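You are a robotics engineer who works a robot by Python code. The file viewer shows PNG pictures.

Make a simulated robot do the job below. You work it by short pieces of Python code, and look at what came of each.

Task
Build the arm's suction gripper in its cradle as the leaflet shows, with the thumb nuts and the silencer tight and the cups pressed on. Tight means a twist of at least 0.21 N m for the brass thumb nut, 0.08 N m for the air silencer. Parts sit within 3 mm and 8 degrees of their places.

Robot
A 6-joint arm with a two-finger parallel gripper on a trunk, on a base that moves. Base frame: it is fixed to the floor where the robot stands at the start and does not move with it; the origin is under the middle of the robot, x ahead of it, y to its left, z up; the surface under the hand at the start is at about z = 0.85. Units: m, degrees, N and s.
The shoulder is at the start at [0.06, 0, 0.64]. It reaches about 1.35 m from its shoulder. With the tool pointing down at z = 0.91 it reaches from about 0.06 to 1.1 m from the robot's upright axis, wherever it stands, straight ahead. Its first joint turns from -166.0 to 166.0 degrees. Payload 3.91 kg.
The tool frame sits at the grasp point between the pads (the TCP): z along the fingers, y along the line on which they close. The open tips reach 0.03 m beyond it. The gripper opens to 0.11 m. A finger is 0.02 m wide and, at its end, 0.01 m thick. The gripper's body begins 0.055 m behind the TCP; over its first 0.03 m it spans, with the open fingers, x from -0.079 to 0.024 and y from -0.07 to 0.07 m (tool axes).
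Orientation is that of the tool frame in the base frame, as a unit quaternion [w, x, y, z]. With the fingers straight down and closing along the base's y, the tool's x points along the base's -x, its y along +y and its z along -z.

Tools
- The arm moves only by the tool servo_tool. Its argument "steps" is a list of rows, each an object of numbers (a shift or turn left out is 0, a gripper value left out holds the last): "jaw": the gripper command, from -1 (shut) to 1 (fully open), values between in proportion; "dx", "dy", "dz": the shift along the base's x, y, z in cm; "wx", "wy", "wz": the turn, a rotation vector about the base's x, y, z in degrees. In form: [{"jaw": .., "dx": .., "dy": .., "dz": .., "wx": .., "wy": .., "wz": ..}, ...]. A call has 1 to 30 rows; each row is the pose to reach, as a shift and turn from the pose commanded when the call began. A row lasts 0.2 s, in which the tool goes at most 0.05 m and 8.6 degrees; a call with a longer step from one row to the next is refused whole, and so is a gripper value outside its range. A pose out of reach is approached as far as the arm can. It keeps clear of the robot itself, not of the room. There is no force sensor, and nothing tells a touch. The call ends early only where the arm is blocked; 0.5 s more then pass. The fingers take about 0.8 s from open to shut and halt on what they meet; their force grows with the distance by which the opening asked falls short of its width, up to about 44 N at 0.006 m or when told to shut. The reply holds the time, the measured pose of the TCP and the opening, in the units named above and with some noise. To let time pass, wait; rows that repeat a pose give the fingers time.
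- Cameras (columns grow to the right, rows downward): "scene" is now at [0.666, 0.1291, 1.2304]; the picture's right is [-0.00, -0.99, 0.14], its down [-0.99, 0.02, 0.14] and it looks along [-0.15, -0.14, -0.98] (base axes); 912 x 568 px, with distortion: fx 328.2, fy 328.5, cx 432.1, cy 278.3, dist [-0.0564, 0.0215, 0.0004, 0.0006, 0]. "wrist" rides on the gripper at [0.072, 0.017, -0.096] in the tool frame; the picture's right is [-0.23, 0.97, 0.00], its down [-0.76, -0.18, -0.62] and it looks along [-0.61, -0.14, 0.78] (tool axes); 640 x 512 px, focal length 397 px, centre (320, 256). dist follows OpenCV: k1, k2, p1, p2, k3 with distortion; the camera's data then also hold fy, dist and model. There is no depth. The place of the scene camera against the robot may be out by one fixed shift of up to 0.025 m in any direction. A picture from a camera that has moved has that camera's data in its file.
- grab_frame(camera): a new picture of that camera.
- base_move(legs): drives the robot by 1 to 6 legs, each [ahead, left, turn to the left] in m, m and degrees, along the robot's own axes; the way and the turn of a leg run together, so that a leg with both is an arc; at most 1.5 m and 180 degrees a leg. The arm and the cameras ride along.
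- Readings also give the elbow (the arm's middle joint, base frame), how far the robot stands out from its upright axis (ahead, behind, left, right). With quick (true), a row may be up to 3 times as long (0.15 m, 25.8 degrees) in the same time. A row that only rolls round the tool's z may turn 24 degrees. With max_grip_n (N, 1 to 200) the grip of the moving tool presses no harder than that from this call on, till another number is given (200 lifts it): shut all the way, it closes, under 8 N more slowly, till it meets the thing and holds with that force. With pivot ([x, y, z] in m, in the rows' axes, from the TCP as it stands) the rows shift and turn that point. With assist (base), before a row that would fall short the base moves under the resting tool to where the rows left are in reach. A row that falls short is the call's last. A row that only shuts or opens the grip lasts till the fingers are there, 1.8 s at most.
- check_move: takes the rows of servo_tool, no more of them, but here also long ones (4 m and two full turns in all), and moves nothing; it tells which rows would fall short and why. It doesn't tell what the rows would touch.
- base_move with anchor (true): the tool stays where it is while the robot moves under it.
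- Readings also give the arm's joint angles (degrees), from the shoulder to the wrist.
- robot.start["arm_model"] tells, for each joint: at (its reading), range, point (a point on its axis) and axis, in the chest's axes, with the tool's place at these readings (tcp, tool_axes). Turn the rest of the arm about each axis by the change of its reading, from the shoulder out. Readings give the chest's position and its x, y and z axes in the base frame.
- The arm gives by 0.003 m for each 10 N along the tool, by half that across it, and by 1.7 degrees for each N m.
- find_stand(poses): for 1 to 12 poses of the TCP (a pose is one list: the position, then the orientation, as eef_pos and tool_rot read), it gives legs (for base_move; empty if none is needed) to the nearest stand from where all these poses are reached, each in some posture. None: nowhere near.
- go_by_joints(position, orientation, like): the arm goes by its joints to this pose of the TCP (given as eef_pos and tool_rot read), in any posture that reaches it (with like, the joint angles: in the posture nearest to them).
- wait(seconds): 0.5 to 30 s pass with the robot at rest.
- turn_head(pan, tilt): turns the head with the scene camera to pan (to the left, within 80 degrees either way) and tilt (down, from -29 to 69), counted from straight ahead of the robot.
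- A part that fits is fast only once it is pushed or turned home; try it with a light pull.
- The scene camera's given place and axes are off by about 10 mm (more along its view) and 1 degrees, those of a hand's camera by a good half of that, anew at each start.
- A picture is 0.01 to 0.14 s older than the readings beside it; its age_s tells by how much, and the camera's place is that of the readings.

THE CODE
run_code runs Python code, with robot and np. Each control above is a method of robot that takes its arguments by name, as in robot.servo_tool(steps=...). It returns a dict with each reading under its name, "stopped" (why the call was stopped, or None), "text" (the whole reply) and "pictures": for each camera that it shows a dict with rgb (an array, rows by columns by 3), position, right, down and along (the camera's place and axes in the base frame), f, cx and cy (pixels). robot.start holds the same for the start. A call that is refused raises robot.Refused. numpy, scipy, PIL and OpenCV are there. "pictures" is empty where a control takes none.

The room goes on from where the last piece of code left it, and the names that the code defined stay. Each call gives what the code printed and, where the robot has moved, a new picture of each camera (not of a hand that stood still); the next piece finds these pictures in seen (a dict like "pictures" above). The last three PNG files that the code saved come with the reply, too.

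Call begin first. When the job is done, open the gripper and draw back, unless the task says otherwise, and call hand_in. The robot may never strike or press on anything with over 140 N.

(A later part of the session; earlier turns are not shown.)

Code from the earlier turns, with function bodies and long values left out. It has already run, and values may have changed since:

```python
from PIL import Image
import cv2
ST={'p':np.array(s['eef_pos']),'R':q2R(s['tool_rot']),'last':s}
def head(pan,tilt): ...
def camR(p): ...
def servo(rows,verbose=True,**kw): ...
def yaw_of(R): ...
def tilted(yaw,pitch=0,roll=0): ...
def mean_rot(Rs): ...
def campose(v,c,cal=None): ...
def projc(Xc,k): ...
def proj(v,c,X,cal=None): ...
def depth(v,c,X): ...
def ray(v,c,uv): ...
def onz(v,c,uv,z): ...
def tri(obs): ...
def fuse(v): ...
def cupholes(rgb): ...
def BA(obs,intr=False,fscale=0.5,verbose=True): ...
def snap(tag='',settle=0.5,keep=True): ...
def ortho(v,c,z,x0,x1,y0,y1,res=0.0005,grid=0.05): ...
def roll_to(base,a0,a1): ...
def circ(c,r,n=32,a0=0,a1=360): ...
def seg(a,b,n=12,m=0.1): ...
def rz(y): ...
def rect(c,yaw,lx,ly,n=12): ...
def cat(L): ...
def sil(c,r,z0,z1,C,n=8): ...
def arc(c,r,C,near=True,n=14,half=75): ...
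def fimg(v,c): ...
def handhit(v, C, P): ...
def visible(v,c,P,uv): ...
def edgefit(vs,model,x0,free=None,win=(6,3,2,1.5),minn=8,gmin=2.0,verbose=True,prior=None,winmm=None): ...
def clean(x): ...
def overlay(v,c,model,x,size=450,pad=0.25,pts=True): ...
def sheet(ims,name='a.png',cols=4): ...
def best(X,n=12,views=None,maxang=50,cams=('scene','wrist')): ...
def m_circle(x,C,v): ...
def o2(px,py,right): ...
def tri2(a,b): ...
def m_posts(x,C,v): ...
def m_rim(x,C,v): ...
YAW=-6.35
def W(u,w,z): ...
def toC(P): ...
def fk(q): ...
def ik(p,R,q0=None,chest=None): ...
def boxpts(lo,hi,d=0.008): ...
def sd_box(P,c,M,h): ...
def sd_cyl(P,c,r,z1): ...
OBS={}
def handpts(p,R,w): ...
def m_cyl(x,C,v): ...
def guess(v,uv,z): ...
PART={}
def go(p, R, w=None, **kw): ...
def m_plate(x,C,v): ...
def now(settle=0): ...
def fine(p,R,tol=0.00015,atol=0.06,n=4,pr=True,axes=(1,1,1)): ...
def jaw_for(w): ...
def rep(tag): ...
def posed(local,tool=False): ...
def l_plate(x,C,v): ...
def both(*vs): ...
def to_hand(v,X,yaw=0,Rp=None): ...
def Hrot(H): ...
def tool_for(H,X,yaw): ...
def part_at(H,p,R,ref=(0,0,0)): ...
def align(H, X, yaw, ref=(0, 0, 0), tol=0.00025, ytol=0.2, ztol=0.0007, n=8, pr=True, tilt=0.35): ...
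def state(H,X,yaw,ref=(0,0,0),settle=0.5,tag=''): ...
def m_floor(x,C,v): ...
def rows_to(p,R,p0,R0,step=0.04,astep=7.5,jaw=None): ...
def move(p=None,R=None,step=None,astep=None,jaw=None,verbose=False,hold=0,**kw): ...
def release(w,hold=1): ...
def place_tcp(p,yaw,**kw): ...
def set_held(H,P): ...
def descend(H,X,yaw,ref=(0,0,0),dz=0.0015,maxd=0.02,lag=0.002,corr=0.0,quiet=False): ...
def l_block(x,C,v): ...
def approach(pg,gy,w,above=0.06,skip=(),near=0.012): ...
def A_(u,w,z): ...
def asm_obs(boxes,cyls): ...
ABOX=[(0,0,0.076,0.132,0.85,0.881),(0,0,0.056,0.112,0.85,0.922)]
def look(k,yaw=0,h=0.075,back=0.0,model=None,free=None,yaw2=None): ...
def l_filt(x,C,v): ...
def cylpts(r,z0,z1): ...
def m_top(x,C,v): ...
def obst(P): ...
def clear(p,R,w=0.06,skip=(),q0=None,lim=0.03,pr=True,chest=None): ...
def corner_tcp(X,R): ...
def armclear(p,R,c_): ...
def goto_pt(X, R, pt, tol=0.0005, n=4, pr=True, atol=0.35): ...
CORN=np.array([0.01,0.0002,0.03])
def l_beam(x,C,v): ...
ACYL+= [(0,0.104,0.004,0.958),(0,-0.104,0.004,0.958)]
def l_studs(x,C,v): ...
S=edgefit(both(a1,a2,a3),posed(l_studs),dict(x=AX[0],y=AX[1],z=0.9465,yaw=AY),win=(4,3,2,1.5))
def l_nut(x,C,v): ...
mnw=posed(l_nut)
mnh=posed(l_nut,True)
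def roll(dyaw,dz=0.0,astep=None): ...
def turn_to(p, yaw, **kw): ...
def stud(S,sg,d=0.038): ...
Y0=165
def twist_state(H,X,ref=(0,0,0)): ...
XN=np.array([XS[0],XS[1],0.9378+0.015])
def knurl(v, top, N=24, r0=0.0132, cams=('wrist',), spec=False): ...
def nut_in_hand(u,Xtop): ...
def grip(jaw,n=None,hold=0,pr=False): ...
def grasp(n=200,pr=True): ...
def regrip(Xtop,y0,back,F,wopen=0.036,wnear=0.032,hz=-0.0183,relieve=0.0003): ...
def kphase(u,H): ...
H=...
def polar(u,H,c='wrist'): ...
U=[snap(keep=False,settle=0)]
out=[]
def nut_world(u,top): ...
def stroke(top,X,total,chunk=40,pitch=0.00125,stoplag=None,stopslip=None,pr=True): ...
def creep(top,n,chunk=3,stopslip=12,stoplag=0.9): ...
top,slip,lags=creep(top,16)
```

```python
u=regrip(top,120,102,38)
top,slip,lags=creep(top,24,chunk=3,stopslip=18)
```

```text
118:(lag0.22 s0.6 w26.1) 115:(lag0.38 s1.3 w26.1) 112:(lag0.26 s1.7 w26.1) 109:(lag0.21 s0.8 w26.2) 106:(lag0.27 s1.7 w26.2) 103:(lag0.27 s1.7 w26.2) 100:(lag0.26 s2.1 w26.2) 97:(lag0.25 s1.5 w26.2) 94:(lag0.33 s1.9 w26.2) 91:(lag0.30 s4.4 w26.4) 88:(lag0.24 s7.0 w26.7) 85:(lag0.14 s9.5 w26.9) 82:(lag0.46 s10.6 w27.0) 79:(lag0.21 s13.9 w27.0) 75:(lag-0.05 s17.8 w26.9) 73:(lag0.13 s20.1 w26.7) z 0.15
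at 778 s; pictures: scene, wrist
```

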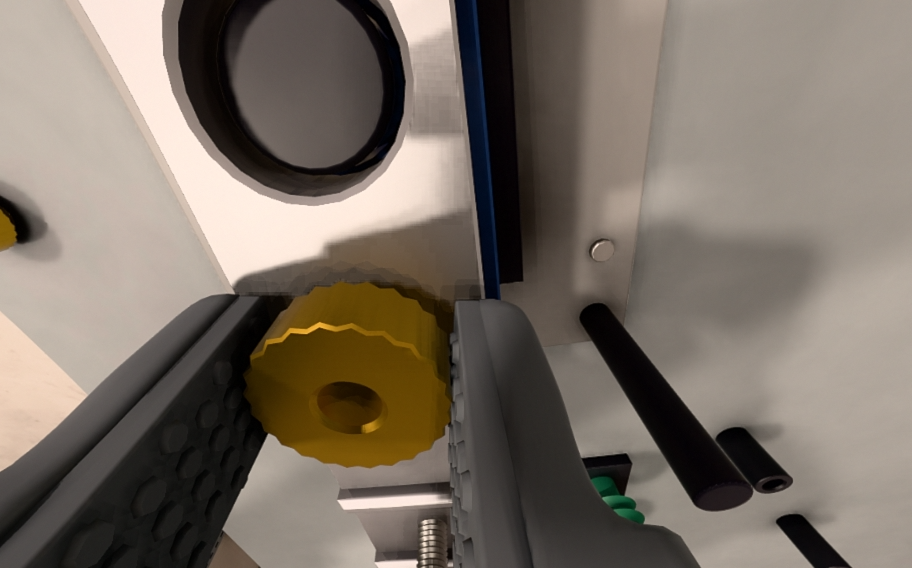

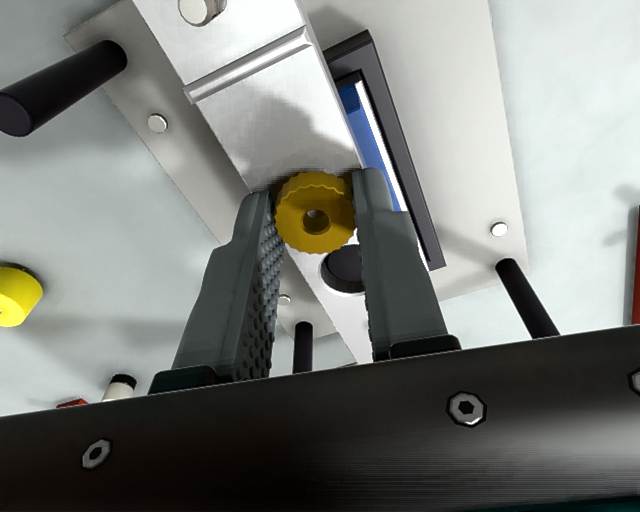

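```python
L38=list(lags); release(0.036); roll(48+6); roll(-6); base=[]
for i in range(16):
    roll(-3); a,Ra=now(0.5); base.append((Ra*ST['R'].inv()).as_rotvec(degrees=True)[2])
print(np.round(L38,2)); print(np.round(base,2)); print(np.round(np.array(L38)-base,2), (np.mean(L38[1:10])-np.mean(base[1:10]))/1.7)
```

```text
[ 0.22  0.38  0.26  0.21  0.27  0.27  0.26  0.25  0.33  0.3   0.24  0.14  0.46  0.21 -0.05  0.13]
[-0.17 -0.24 -0.3  -0.08 -0.15 -0.21 -0.23 -0.29 -0.06 -0.06 -0.06 -0.07 -0.06 -0.07 -0.07 -0.07]
[0.39 0.62 0.56 0.29 0.42 0.48 0.49 0.54 0.38 0.36 0.29 0.21 0.52 0.27 0.03 0.2 ] 0.27056723388238707
at 799 s; pictures: scene, wrist
```

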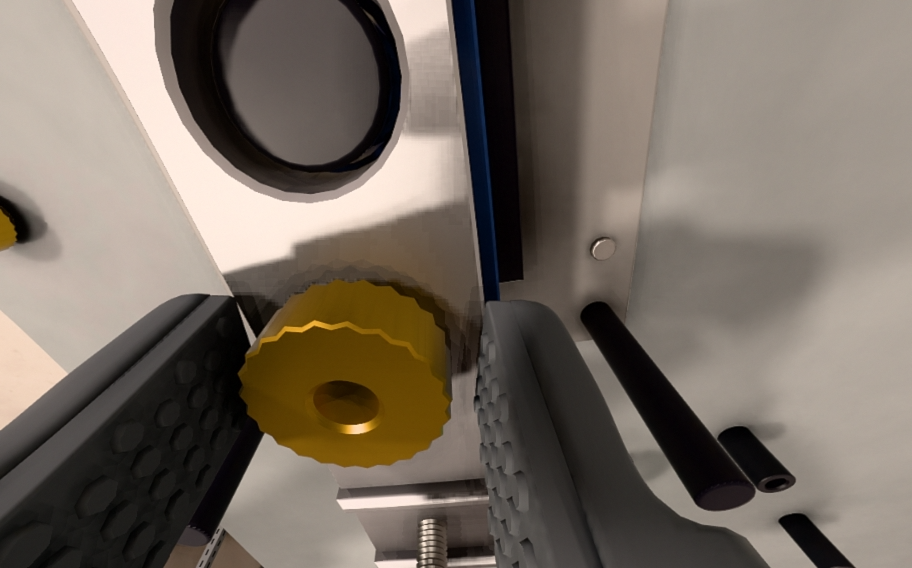

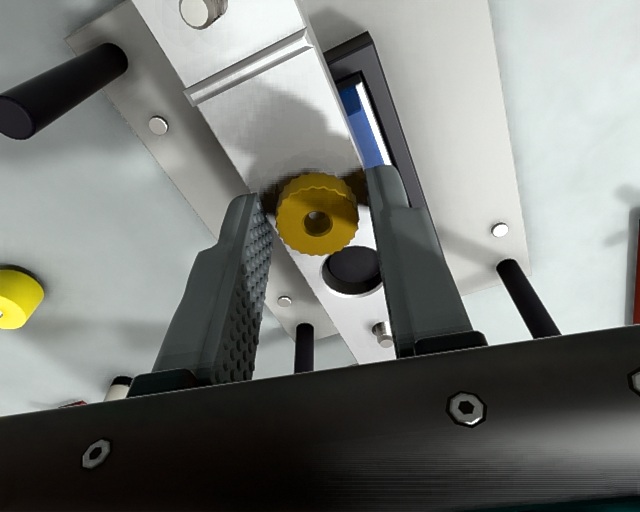

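```python
u=regrip(top,125,50,200)
top,slip,lags=creep(top,24,chunk=3,stopslip=14)
release(0.036); move(ST['p']+[0,0,0.05],step=0.015)
ACYL.append((0,-0.038,0.014,0.9535)); asm_obs(ABOX,ACYL)
turn_to(W(0,0,1.03),60); a1=snap('pl',keep=False)
turn_to(W(0,0.02,1.02),YAW); a2=snap('pl',keep=False)
def l_stud1(x,C,v): return cat([sil([0,0],0.0039,-x.get('h',0.008),-0.002,C,5),circ([0,0,0],0.00296,20)])
msw=posed(l_stud1)
XS=stud(S,1); f=edgefit(both(a1,a2),msw,dict(x=XS[0],y=XS[1],z=XS[2],yaw=0),free=['x','y','z'],win=(6,3,2,1.5)); print(XS)
XS=np.array([f['x'],f['y'],f['z']])
```

```text
122:(lag0.42 s1.9 w26.3) 119:(lag0.53 s2.1 w26.3) 116:(lag0.39 s3.4 w26.5) 113:(lag0.53 s3.8 w26.5) 110:(lag0.52 s3.2 w26.5) 107:(lag0.44 s3.7 w26.5) 104:(lag0.64 s3.8 w26.6) 101:(lag0.64 s6.4 w26.2) 98:(lag0.57 s9.6 w26.6) 95:(lag0.14 s12.6 w26.7) 92:(lag0.10 s14.9 w26.7) z 0.09
views 4 n 114 med 0.25 x=463.85(0.04) y=78.97(0.04) z=946.25(0.10)
[0.4632 0.0786 0.9462]
at 824 s; pictures: scene, wrist
```

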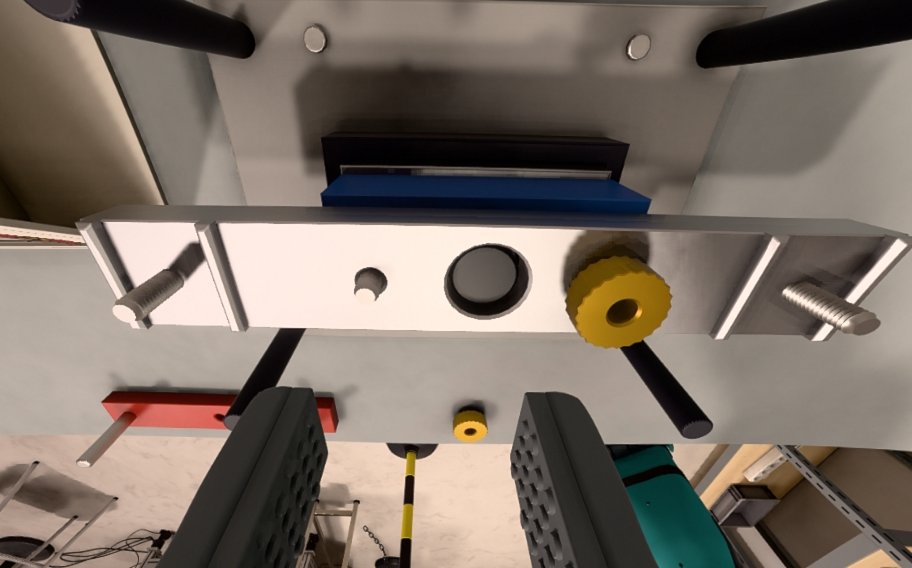

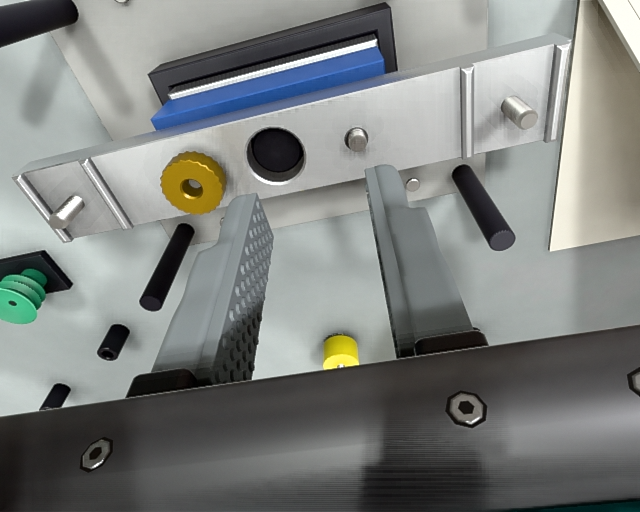

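```python
def pick_nut(k,yaw=YAW):
    f=clean(PART[k]); X=np.array([f['x'],f['y'],0.865])
    go(X+[0,0,0.058],tilted(yaw),jaw=jaw_for(0.04),skip=(k,)); v=snap(keep=False)
    X=nut_world(v,X); print(k,X)
    pg=X+[0,0,0.0183]; approach(pg,yaw,0.04,above=0.03,skip=(k,),near=0.008)
    place_tcp(pg,yaw,n=3,tol=0.0003,pr=False)
    grip(jaw_for(0.032)); grasp(25); OBS.pop(k)
    v1=snap('g',keep=False); h0=to_hand(v1,X,yaw)
    move(ST['p']+[0,0,0.015],step=0.006); v2=snap('g',keep=False)
    H=clean(edgefit(both(v2),mnh,h0,free=['x','y','z'],win=(6,3,2,1.5))); set_held(H,cylpts(0.0135,-0.015,0)); return H
def set_nut(H,XS,zseat,Y0):
    p,R=tool_for(H,XS+[0,0,0.015+0.007],Y0); go(p,R,step=0.012)
    align(H,XS+[0,0,0.015+0.002],Y0,ref=(0,0,-0.015),ytol=3)
    e,l=descend(H,np.array([XS[0],XS[1],zseat+0.015]),Y0,ref=(0,0,-0.015),dz=0.001,maxd=0.012,lag=0.0015)
    return np.array([XS[0],XS[1],zseat+0.015])+e
go([0.28,0.045,1.0],tilted(YAW))
H=pick_nut('nutB')
go(ST['p']+[0,0,0.11],ST['R'])
turn_to(W(-0.05,0,1.02),Y0); go([XS[0],XS[1],1.01],tilted(Y0))
for yw in range(165,-120,-35): print(yw,clear([XS[0],XS[1],0.971],tilted(yw),0.036,skip=('asm',),pr=False),end=' ')
XN=np.array([XS[0],XS[1],0.9378+0.015])
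top=set_nut(H,XS,0.9378,Y0)
```

```text
nutB [0.2788 0.0458 0.8651]
align 2 err mm [-0.43 -0.1  -0.54] deg [-0.15 -0.14  0.03] cmd-act [0.16 0.66 0.18]
align 0 err mm [ 0.07 -0.3  -0.34] deg [-0.15 -0.14  0.03] cmd-act [0.66 0.46 0.38]
holding 0.0269
views 2 n 119 med 0.49 x=0.21(0.08) y=0.04(0.07) z=-18.66(0.06)
165 {} 130 {} 95 {} 60 {} 25 {} -10 {} -45 {} -80 {} -115 {} min clear {'fing-asm': 14, 'part-asm': 11}
align 6 err mm [ 0.05 -0.15 -0.06] deg [-0.05  0.14  0.15] cmd-act [ 0.7  -0.29  1.  ]
start part-goal [-0.06  0.05 10.41] deg [ 0.05 -0.14 -0.16] cmd-act [ 0.71 -0.19  1.1 ] w 0.0269
(-0.4 0.3 9.8|0.4) (-0.2 -0.4 8.6|0.2) (-0.2 -0.1 7.8|0.4) (-0.1 0.0 6.8|0.4) (-0.3 0.2 5.2|-0.2) (-0.2 0.2 5.2|0.8) (-0.2 0.2 5.2|1.8)
tilt [-0.06 -0.1  -0.15] w 0.0268
at 864 s; pictures: scene, wrist
```

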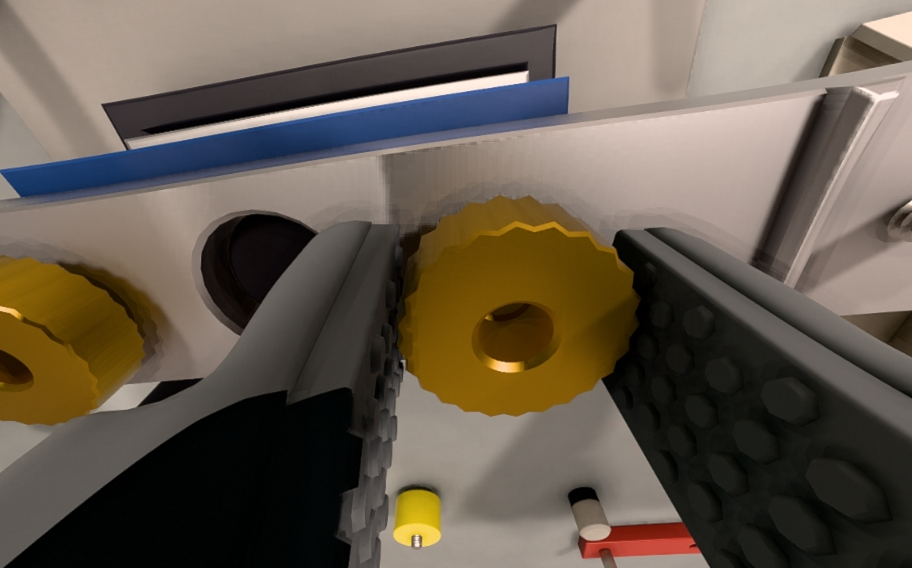

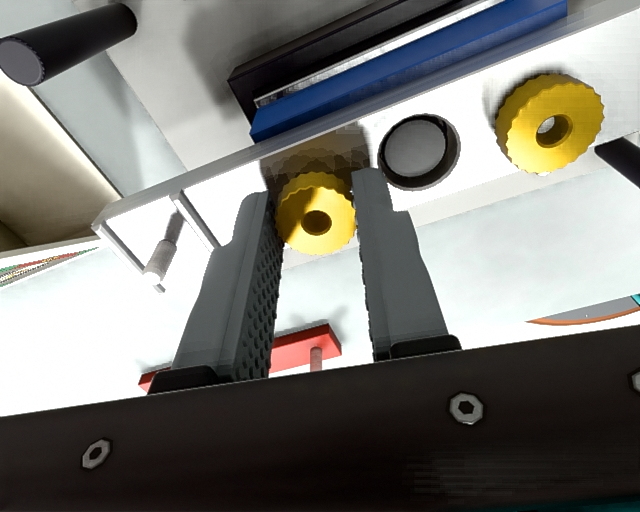

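```python
top,slip,lags,done=stroke(top,XN,280,93.4)
assert top[2]-XN[2]<0.0047
for k in range(4):
    u=regrip(top,Y0,280,25,relieve=0.0015 if k==0 else 0.0003)
    top,slip,lags,done=stroke(top,XN,280,140)
```

```text
71:(z4.81 dz-0.6 lag-0.24 s0.8) -21:(z4.55 dz-0.5 lag-0.01 s0.3) -115:(z4.26 dz-0.4 lag-0.21 s-0.7) xy [-0.1  0.1] inhand 0.2 0.1 -18.4 w 0.0268
25:(z3.66 dz0.8 lag0.08 s0.4) -115:(z3.20 dz0.9 lag-0.31 s0.3) xy [-0.1  0.1] inhand 0.1 0.1 -17.6 w 0.0264
24:(z2.73 dz0.8 lag-0.24 s0.5) -115:(z2.30 dz0.8 lag-0.08 s1.0) xy [-0.1  0.1] inhand -0.1 0.1 -18.0 w 0.027
24:(z1.70 dz0.8 lag-0.25 s0.5) -115:(z1.29 dz0.8 lag-0.18 s0.4) xy [-0.1  0.1] inhand 0.1 0.1 -18.2 w 0.0271
24:(z0.76 dz0.4 lag-0.15 s-0.1) -114:(z0.36 dz0.4 lag0.07 s-0.5) xy [-0.   0.1] inhand -0.1 0.3 -18.8 w 0.0263
at 946 s; pictures: scene, wrist
```

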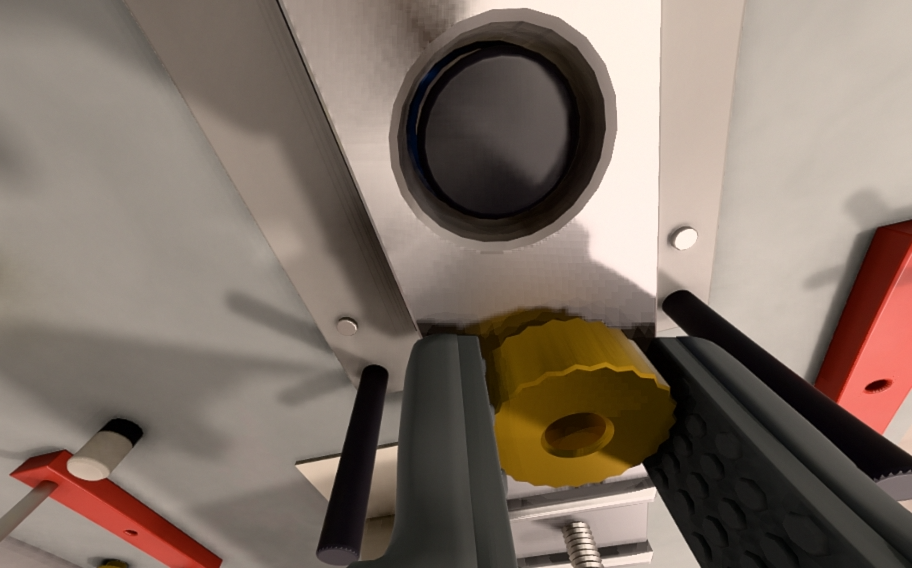

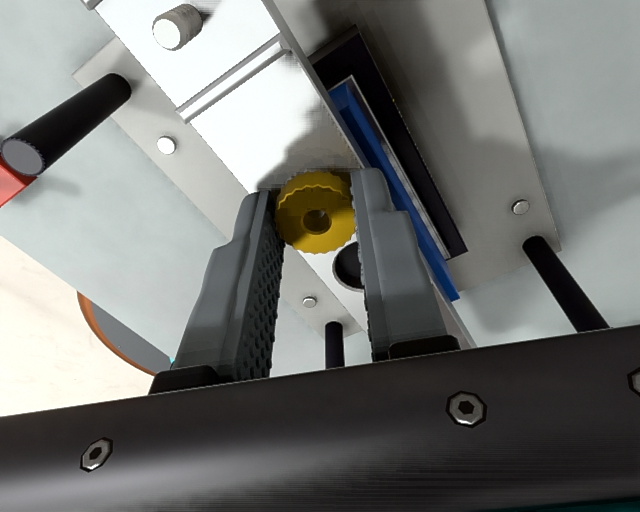

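```python
def tighten(top,maxang=250,chunk=6,goal=0.5,stopslip=14):
    u=snap(keep=False,settle=0); top=nut_world(u,top); k0=(knurl(u,top)[0]-yaw_of(u['R']))%15; slip=0; out=[]; lags=[]; S_=[]; why='range'
    for i in range(int(maxang/chunk)):
        roll(-chunk,-0.00125*chunk/360*0.5); u=snap(keep=False); top=nut_world(u,top); ly=(u['R']*ST['R'].inv()).as_rotvec(degrees=True)[2]
        k=(knurl(u,top)[0]-yaw_of(u['R']))%15; slip+=(k-k0+4)%15-4; k0=k; lags.append(ly); S_.append(slip)
        out.append('%d:%.2f/s%.0f'%(yaw_of(u['R']),ly,slip))
        if len(lags)>=3 and np.mean(lags[-3:])>goal: why='lag'; break
        if len(S_)>4 and S_[-1]-S_[-5]>stopslip: why='slip'; break
    print(' '.join(out),'z %.2f'%((top-XN)[2]*1000),why); return top,lags,why
u=regrip(top,Y0,280,200)
top,lags,why=tighten(top)
```

```text
158:-0.19/s0 152:-0.15/s1 146:-0.22/s1 140:-0.34/s1 134:-0.19/s2 128:-0.38/s1 122:-0.17/s1 116:-0.05/s0 111:0.10/s2 104:-0.08/s7 98:-0.15/s10 93:0.09/s10 87:0.32/s10 81:0.26/s11 74:-0.01/s11 69:0.39/s11 63:0.14/s12 57:0.20/s13 51:0.24/s13 45:0.14/s13 39:0.27/s14 33:0.32/s14 27:0.37/s15 21:0.59/s15 15:0.21/s17 9:0.28/s23 3:0.10/s29 -2:0.21/s35 z 0.10 slip
at 986 s; pictures: scene, wrist
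```

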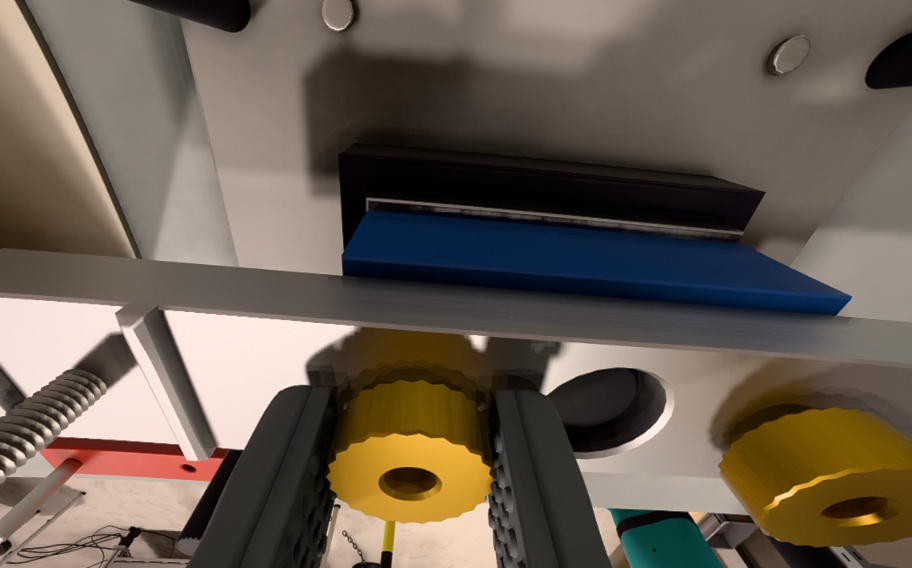

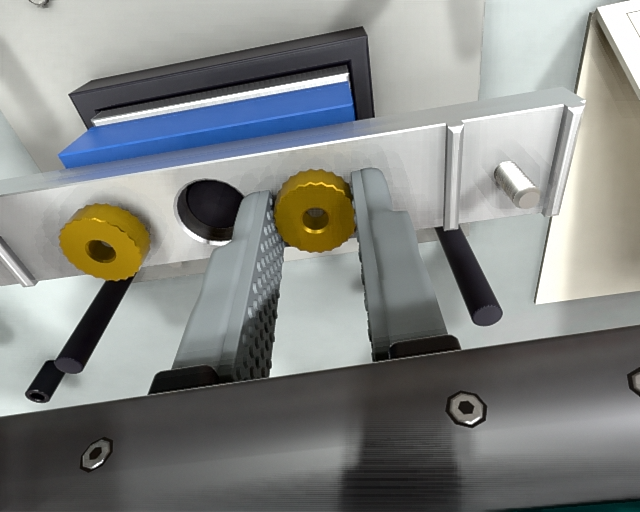

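```python
u=regrip(top,110,112,200)
top,lags,why=tighten(top,maxang=60,chunk=4,stopslip=12)
release(0.036); move(ST['p']+[0,0,0.05],step=0.015)
ACYL.append((0,0.038,0.014,0.9535)); asm_obs(ABOX,ACYL)
turn_to(W(0,-0.06,1.03),YAW); a1=snap('pl',keep=False)
turn_to(W(-0.02,0.06,1.03),YAW); a2=snap('pl',keep=False)
turn_to(W(-0.04,0.06,1.03),-90); a3=snap('pl',keep=False)
go([0.305,0.20,1.0],tilted(-94),jaw=jaw_for(0.06)); b1=snap('bar',keep=False)
go([0.305,0.243,0.96],tilted(-94)); b2=snap('bar',keep=False)
```

```text
105:0.45/s2 101:0.31/s7 97:0.11/s10 93:0.43/s14 88:-0.07/s18 z 0.11 slip
at 1013 s; pictures: scene, wrist
```

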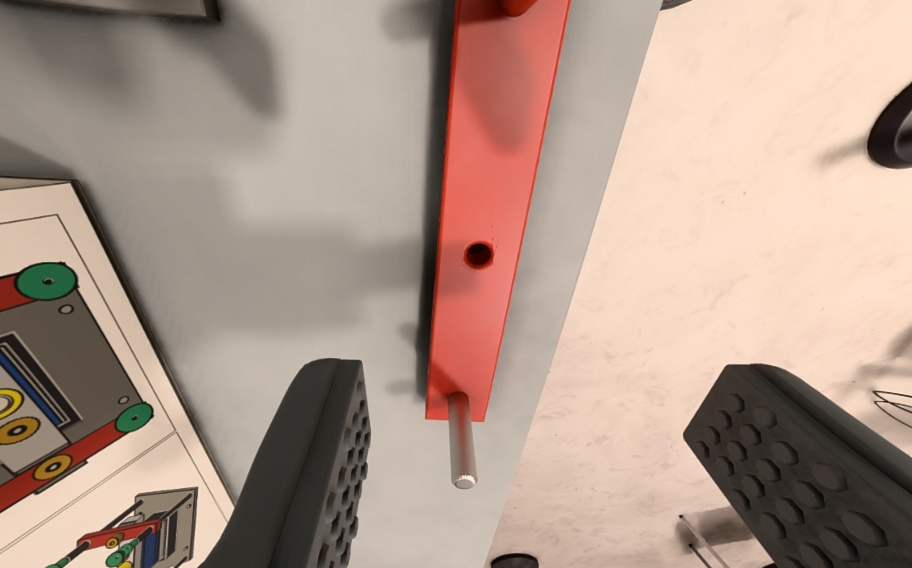

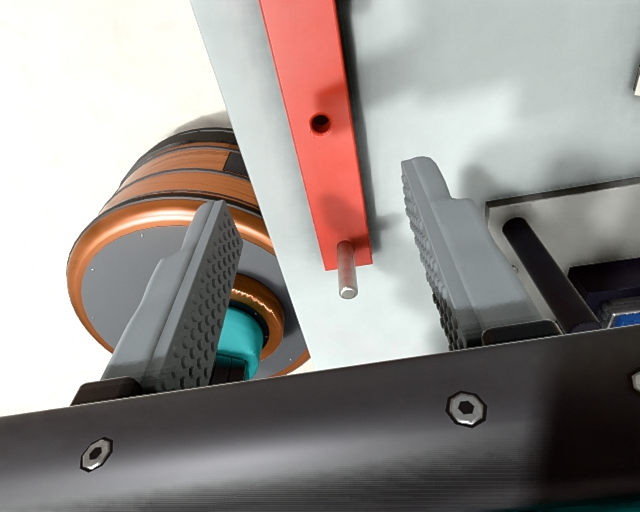

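```python
c,e=tri([(b2,'scene',(479,254)),(b2,'wrist',(320,124))]); print(c,e)
p1=onz(b2,'scene',np.array([465.,482]),0.90); p2=onz(b2,'wrist',np.array([349.,293]),0.90); print(p1,p2)
BR=dict(a=0.03,L=0.18,d=0.075,h=0.038,r=0.0043,rt=0.0035,rh=0.0053)
def l_bar(x,C,v):
    g=lambda k:x.get(k,BR[k]); L=[rect([0,0,-0.0003],0,g('a'),g('L'),16),circ([0,0,0],g('rh'),16)]
    for sg in (1,-1):
        q=np.array([0,sg*g('d'),0]); L+=[sil(q,g('r'),0.002,g('h')-0.002,C,8),circ(q+[0,0,g('h')],g('rt'),12)]
    return cat(L)
mrw=posed(l_bar); mrh=posed(l_bar,True)
d=p1-p2; yw=np.degrees(np.arctan2(d[1],d[0]))-90
B1=edgefit(both(b1,b2),mrw,dict(x=c[0],y=c[1],z=c[2],yaw=yw,**BR),win=(8,5,3,2,1.5))
BR={k:B1[k] for k in BR}
SE={}
for sg,vs in ((1,(a2,a3)),(-1,(a1,a2,a3))):
    X=W(0,sg*0.104,0.958); f=edgefit(both(*vs),msw,dict(x=X[0],y=X[1],z=X[2],yaw=0,h=0.018),free=['x','y','z'],win=(8,4,2,1.5)); SE[sg]=np.array([f['x'],f['y'],f['z']]); print(toC(SE[sg])*1000)
    if sg==1: fl=f
def m_rib(x,C,v): return cat([seg(W(-0.02,w_,0.9378+x['h']),W(0.02,w_,0.9378+x['h']),10) for w_ in (x['w0'],x['w1'])])
sheet([overlay(b2,'scene',mrw,B1,500,0.05),overlay(b2,'wrist',mrw,B1,500,0.05),overlay(a2,'scene',msw,fl,500,2.0),overlay(a2,'wrist',msw,fl,500,2.0)])
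```

```text
[0.3068 0.2459 0.8612] [0. 0.]
[0.3151 0.3231 0.9   ] [0.2987 0.1699 0.9   ]
views 4 n 387 med 0.24 x=307.08(0.02) y=246.22(0.05) z=862.18(0.09) yaw=-6.52(0.02) a=29.69(0.07) L=182.11(0.12) d=75.10(0.06) h=39.40(0.11) r=4.93(0.03) rt=4.01(0.05) rh=4.45(0.05)
views 4 n 109 med 0.16 x=471.90(0.02) y=144.06(0.03) z=957.91(0.04)
[  1.215  103.7488 957.9097]
views 3 n 82 med 0.15 x=447.09(0.04) y=-62.41(0.03) z=957.92(0.06)
[  -0.6048 -104.1977  957.9197]
at 1013 s; pictures: a.png
```

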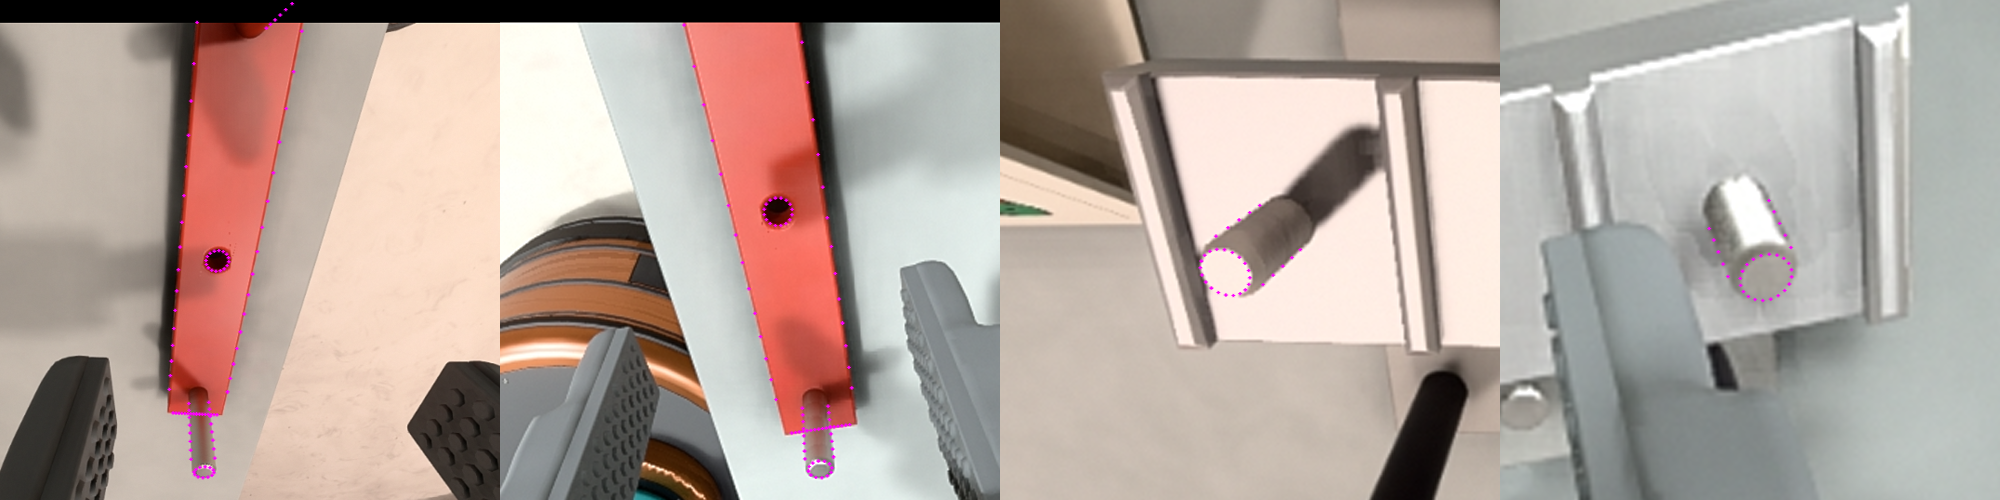

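```python
BR['rh']=0.0053
gy=B1['yaw']-90; pg=[B1['x'],B1['y'],0.8847]
approach(pg,gy,0.046,above=0.05,skip=('bar1',))
grip(jaw_for(0.036)); grasp(200); OBS.pop('bar1')
v1=snap('g',keep=False); h0=to_hand(v1,[B1['x'],B1['y'],B1['z']],B1['yaw']); print({k:round(float(q),4) for k,q in h0.items()})
move(ST['p']+[0,0,0.012],step=0.005); v2=snap('g',keep=False,settle=1)
h0['y']=0.0002
H=clean(edgefit(both(v2),mrh,h0,free=['x','y','z','yaw','tx'],win=(5,3,2,1.5)))
sheet([overlay(u,c_,mrh,H,600,0.02) for u,c_ in both(v2)],cols=2)
```

```text
align 1 err mm [0.12 0.42 0.35] deg [-0.12  0.33 -0.02] cmd-act [0.56 0.74 1.24]
align 2 err mm [ 0.06 -0.28 -0.3 ] deg [-0.12 -0.23 -0.02] cmd-act [0.95 0.48 0.66]
holding 0.0295
{'x': 0.0003, 'y': -0.0001, 'z': -0.0228, 'tx': -0.0747, 'ty': -0.3082, 'yaw': 89.9573}
views 2 n 70 med 0.33 x=0.41(0.07) y=0.43(0.05) z=-22.94(0.06) yaw=89.59(0.10) tx=0.29(0.12)
at 1025 s; pictures: scene, wrist, a.png
```

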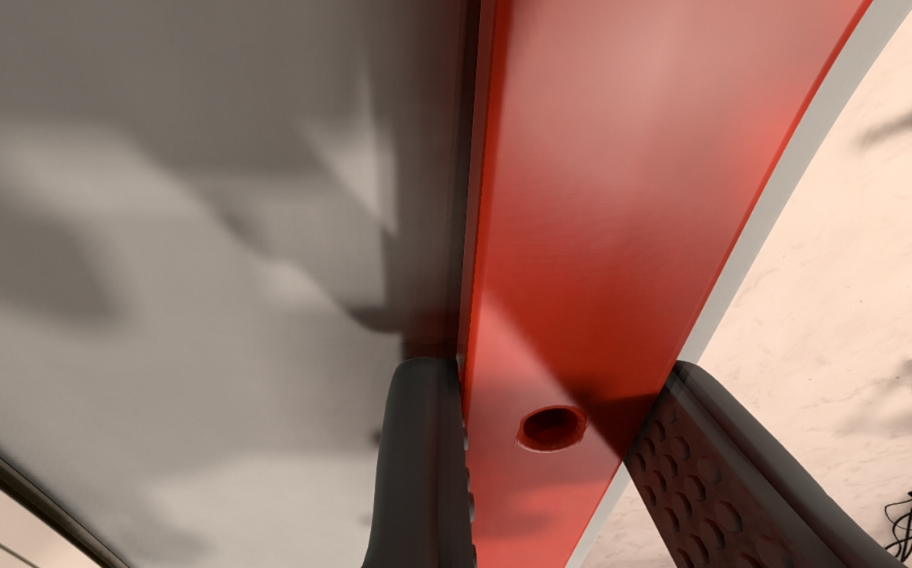

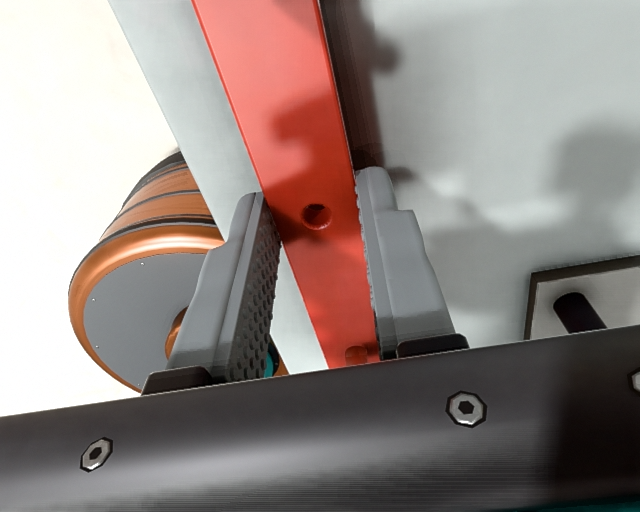

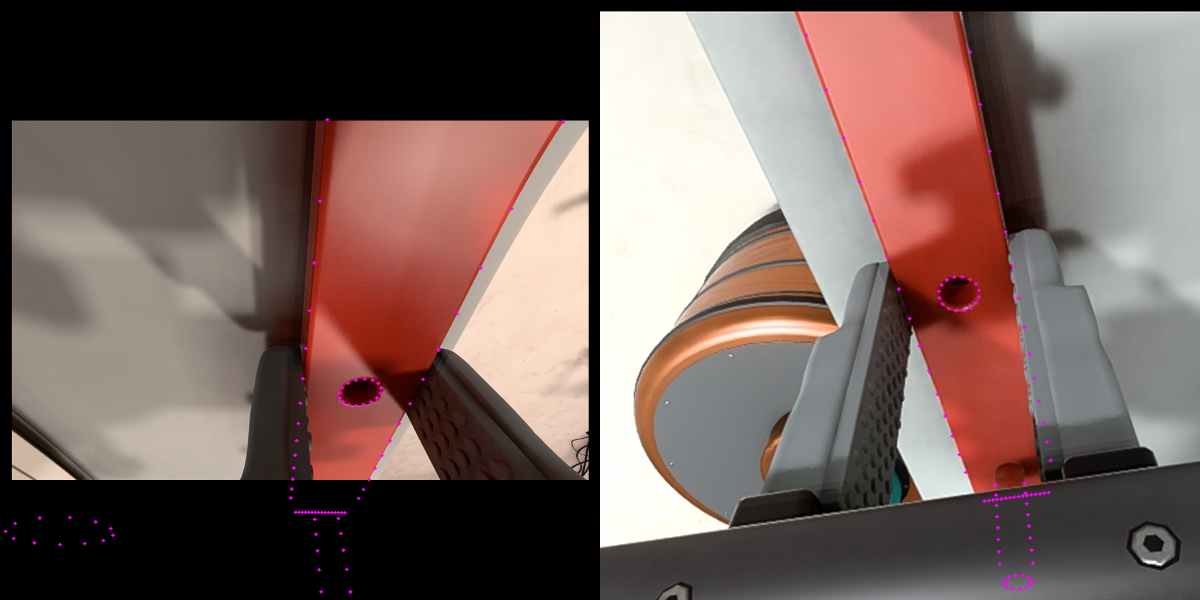

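```python
H.update(x=0.00035,y=0.00022,z=-0.0228,yaw=89.9,tx=-0.05,ty=-0.1)
barpts=np.vstack([boxpts([-0.015,-0.091,-0.012],[0.015,0.091,0]),cylpts(0.005,0,0.04)+[0,0.075,0],cylpts(0.005,0,0.04)+[0,-0.075,0]]); set_held(H,barpts)
d=SE[1]-SE[-1]; BY=np.degrees(np.arctan2(d[1],d[0])); print(BY)
go(ST['p']+[0,0,0.11],ST['R'])
go(W(-0.13,0.10,1.01),tilted(-45))
p,R=tool_for(H,[SE[1][0]-0.06,SE[1][1]-0.005,0.987],BY); go(p,R)
p,R=tool_for(H,[SE[1][0],SE[1][1],0.984],BY); go(p,R)
p,R=tool_for(H,[SE[1][0],SE[1][1],0.976],BY); go(p,R,step=0.004)
align(H,[SE[1][0],SE[1][1],0.972],BY,ref=(0,0,-0.012),ytol=0.25)
XB=np.array([SE[1][0],SE[1][1],0.9498])
e,l=descend(H,XB,BY,ref=(0,0,-0.012),dz=0.0015,maxd=0.0075,lag=0.0015)
if l<0.0015: e,l=descend(H,XB,BY,ref=(0,0,-0.012),dz=0.0015,maxd=0.02,lag=0.002,corr=0.4)
```

```text
83.14860741722565
min clear {'part-asm': 17}
min clear {'part-asm': 14}
min clear {'fing-asm': 15, 'part-asm': 6}
align 6 err mm [-0.29  0.01 -0.62] deg [ 0.07 -0.22 -0.09] cmd-act [0.27 0.32 0.57]
start part-goal [ 0.29 -0.   22.82] deg [-0.07  0.22  0.09] cmd-act [0.27 0.32 0.57] w 0.0295
(0.2 0.1 21.3|-0.0) (0.1 0.2 19.8|-0.0) (-0.0 0.3 18.4|0.1) (-0.1 0.4 16.9|0.1) (-0.2 0.5 15.7|0.4)
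tilt [-0.07  0.22  0.09] w 0.0295
start part-goal [-0.21  0.5  15.72] deg [-0.07  0.22  0.09] cmd-act [ 0.77 -0.18  0.17] w 0.0295
(0.6 0.5 13.5|-0.7) (0.4 -0.5 12.4|-0.3) (0.2 -0.4 10.8|-0.4) (-0.0 -0.3 9.4|-0.3) (-0.1 -0.2 7.8|-0.4) (-0.2 -0.2 6.4|-0.3) (-0.4 -0.1 5.2|0.0) (0.5 -0.1 3.0|-0.7) (0.4 -0.0 1.9|-0.3) (0.2 0.1 0.4|-0.3) (0.2 0.0 0.3|1.1) (0.2 0.0 0.3|2.6)
tilt [-0.15  0.07  0.1 ] w 0.0295
at 1059 s; pictures: scene, wrist
```

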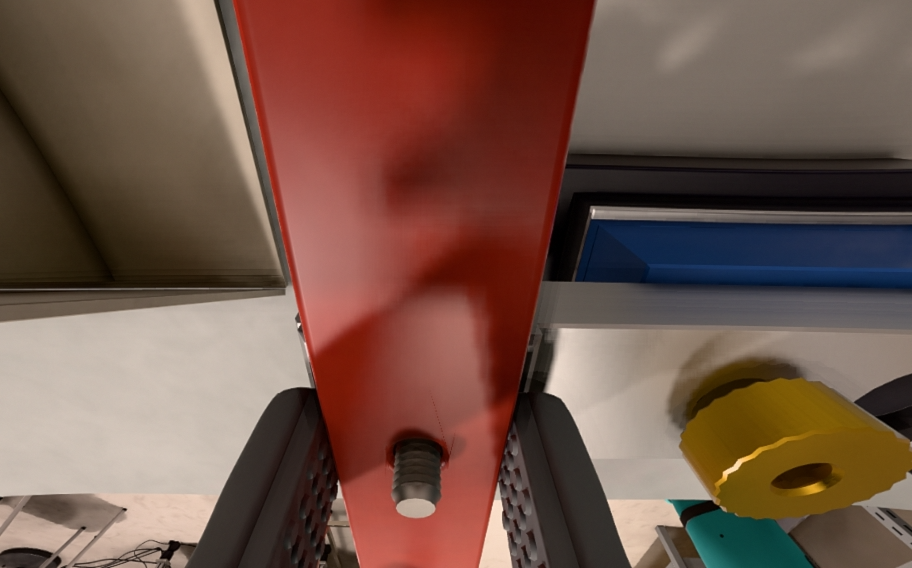

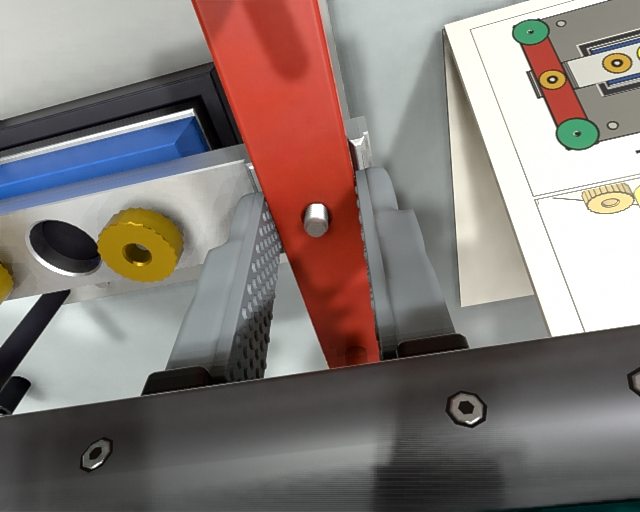

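```python
move(ST['p']+[0,0,0.002]); release(0.04)
ABOX.append((0.0012,0.104,0.182,0.03,0.9378,0.950)); ACYL+=[(0.076,0.103,0.005,0.990),(-0.074,0.1045,0.005,0.990)]; asm_obs(ABOX,ACYL)
move(ST['p']+[0,0,0.075],step=0.015)
go(W(0,0.0,1.06),tilted(YAW))
turn_to([0.62,-0.03,1.05],70)
for pit in (0,10,15,20,25):
    R=tilted(82.7,pit); print('bar2',pit,end=' '); clear(corner_tcp([0.8125,0.211-0.01*np.cos(np.radians(pit*2)),0.8545],R),R,0.046,skip=('fing-table','fing-bar2'),lim=0.04)
go([0.76,0.08,1.0],tilted(82.7,20),jaw=jaw_for(0.06),mn=10); b1=snap('bar',keep=False)
go([0.81,0.17,0.96],tilted(82.7,20),mn=10); b2=snap('bar',keep=False)
B2=edgefit(both(b1,b2),mrw,dict(x=0.8125,y=0.211,z=0.8622,yaw=-7.3),win=(10,6,3,2,1.5))
```

```text
bar2 0 clear {'body-bar2': 15, 'arm-table': -9, 'arm-leaflet': 27, 'arm-posts': 31} q [-28.  45.   0.  44.  -0.  92. -55.] 
bar2 10 clear {'body-bar2': 30, 'arm-table': 8} q [-26.  41.   0.  50.   8.  83. -58.] 
bar2 15 clear {'body-bar2': 37, 'arm-table': 15} q [-25.  40.   0.  53.  13.  79. -60.] 
bar2 20 clear {'body-bar2': 35, 'arm-table': 21} q [-24.  38.   0.  56.  18.  75. -62.] 
bar2 25 clear {'body-bar2': 28, 'arm-table': 26} q [-23.  37.   0.  59.  23.  72. -65.] 
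views 4 n 374 med 0.33 x=812.31(0.04) y=210.02(0.07) z=862.34(0.09) yaw=-7.36(0.04)
at 1070 s; pictures: scene, wrist
```

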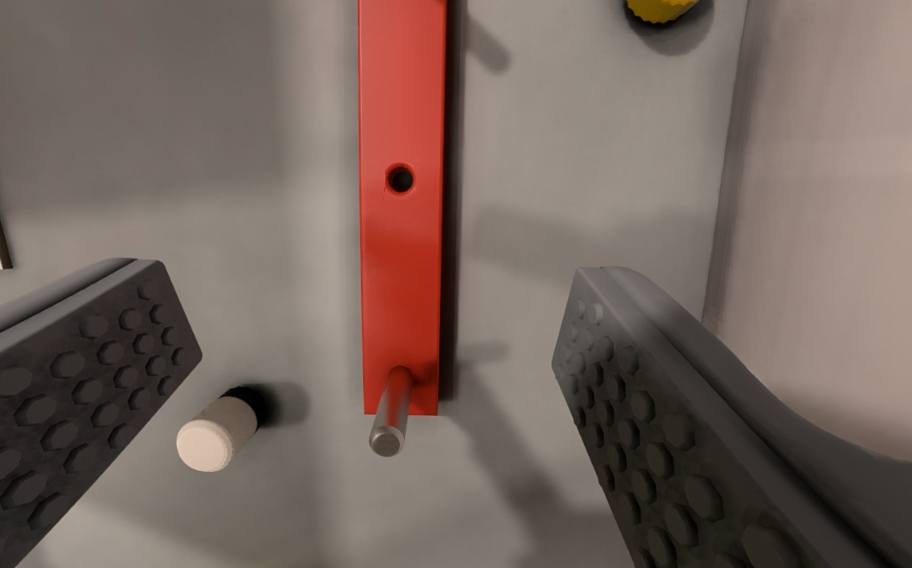

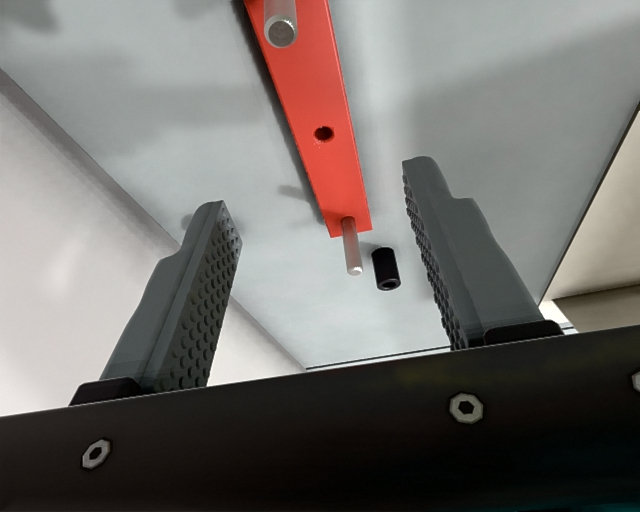

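```python
def tilt_pick(Xg,R,w,wnear,F,key,mn=10,up=0.03):
    sk=('fing-'+key,'fing-table'); Xg=np.array(Xg)
    go(corner_tcp(Xg+[0,0,up],R),R,step=0.015,skip=sk,mn=mn,jaw=jaw_for(w),w=max(w,ST['last']['width'])); goto_pt(Xg+[0,0,up],R,CORN,n=2)
    go(ST['p']-[0,0,up-0.008],ST['R'],step=0.008,skip=sk,mn=mn); goto_pt(Xg+[0,0,0.008],R,CORN,n=2)
    move(ST['p']-[0,0,0.008],step=0.004); goto_pt(Xg,R,CORN,n=1)
R=tilted(B2['yaw']+90,20); Xg=np.array([B2['x'],B2['y'],0.8518])+rz(B2['yaw'])@[0,-0.005,0]
tilt_pick(Xg,R,0.046,0.036,200,'bar2')
grip(jaw_for(0.036)); grasp(200); OBS.pop('bar2')
v1=snap('g',keep=False); H=to_hand(v1,[B2['x'],B2['y'],B2['z']],B2['yaw']); set_held(H,barpts)
move(ST['p']+[0,0,0.012],step=0.005); v2=snap('g',keep=False,settle=1)
edgefit(both(v2),mrh,H,free=['x','y','z','tx'],win=(5,3,2,1.5)); print({k:round(float(q),4) for k,q in H.items()})
```

```text
goto 1 err mm [-0.04  0.14 -0.3 ] deg [-0.21 -0.23  0.03] cmd-act [0.49 0.31 0.51]
goto 2 err mm [-0.35 -0.06  0.1 ] deg [-0.21 -0.23  0.03] cmd-act [0.02 0.03 0.05]
goto 1 err mm [-0.75  0.23 -0.3 ] deg [-0.21 -0.22  0.03] cmd-act [-0.23  0.46  0.46]
holding 0.0291
views 2 n 106 med 0.34 x=-1.71(0.06) y=0.30(0.03) z=-22.55(0.07) tx=-20.28(0.06)
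{'x': -0.0019, 'y': 0.0007, 'z': -0.0223, 'tx': -20.1611, 'ty': -0.276, 'yaw': -89.8586}
at 1084 s; pictures: scene, wrist
```

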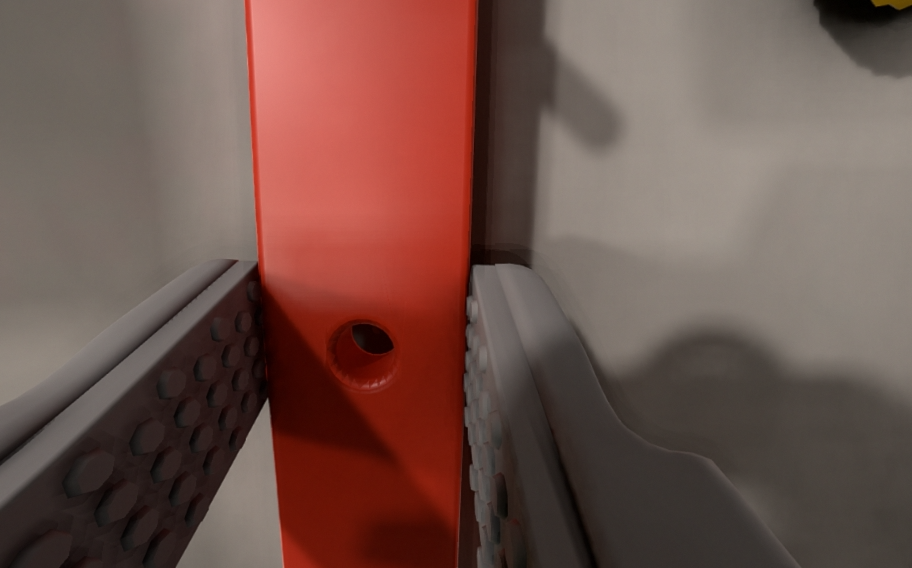

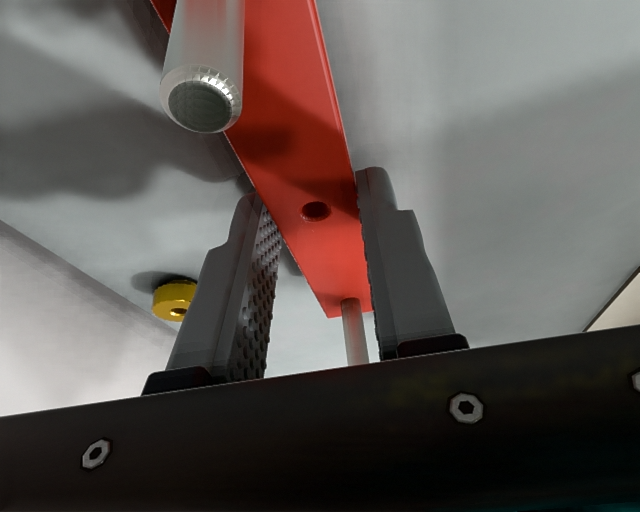

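```python
H['y']=0.0003
go(ST['p']+[0,-0.02,0.07],ST['R'],mn=8,skip=('part-table',))
go([0.74,-0.08,0.97],tilted(60,20),mn=8)
PB=np.array([0.355,-0.22,0.8623]); py=-6.85-90
p,R=tool_for(H,PB+[0.2,0,0.085],py); go(p,R,mn=8)
p,R=tool_for(H,PB+[0,0,0.07],py); go(p,R,mn=8)
p,R=tool_for(H,PB+[0,0,0.007],py); go(p,R,skip=('part-table','fing-table'),step=0.012)
align(H,PB+[0,0,0.004],py,tol=0.001,ytol=1,n=3,tilt=0.25)
e,l=descend(H,PB,py,dz=0.001,maxd=0.008,lag=0.0008)
release(0.046); move(ST['p']+[0,0,0.07],step=0.015)
go(PB+[0,0,0.12],tilted(-6.85)); b1=snap('bar',keep=False)
go(PB+[0,0,0.07],tilted(-6.85)); b2=snap('bar',keep=False)
B2=edgefit(both(b1,b2),mrw,dict(x=PB[0],y=PB[1],z=0.8622,yaw=py),win=(8,5,3,2,1.5))
approach([B2['x'],B2['y'],0.8847],B2['yaw']+90,0.046,above=0.03)
grip(jaw_for(0.036)); grasp(200)
v1=snap('g',keep=False); H=to_hand(v1,[B2['x'],B2['y'],0.8622],B2['yaw']); print({k:round(float(q),4) for k,q in H.items()})
move(ST['p']+[0,0,0.012],step=0.005); v2=snap('g',keep=False,settle=1); H['y']=0.0002
H2=clean(edgefit(both(v2),mrh,H,free=['x','y','z','yaw'],win=(5,3,2,1.5)))
```

```text
Traceback (most recent call last):
  File "code78", line 4, in <module>
    go([0.74,-0.08,0.97],tilted(60,20),mn=8)
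    ~~^^^^^^^^^^^^^^^^^^^^^^^^^^^^^^^^^^^^^^
  File "code22", line 16, in go
    return move(p,R,**kw)
  File "code31", line 26, in move
    if ST['hold'] and abs(r['width']-ST['hold'])>0.0015: raise RuntimeError('grip changed %.4f -> %.4f'%(ST['hold'],r['width']))
                                                         ^^^^^^^^^^^^^^^^^^^^^^^^^^^^^^^^^^^^^^^^^^^^^^^^^^^^^^^^^^^^^^^^^^^^^^^
RuntimeError: grip changed 0.0291 -> 0.0000
at 1090 s; pictures: scene, wrist
```

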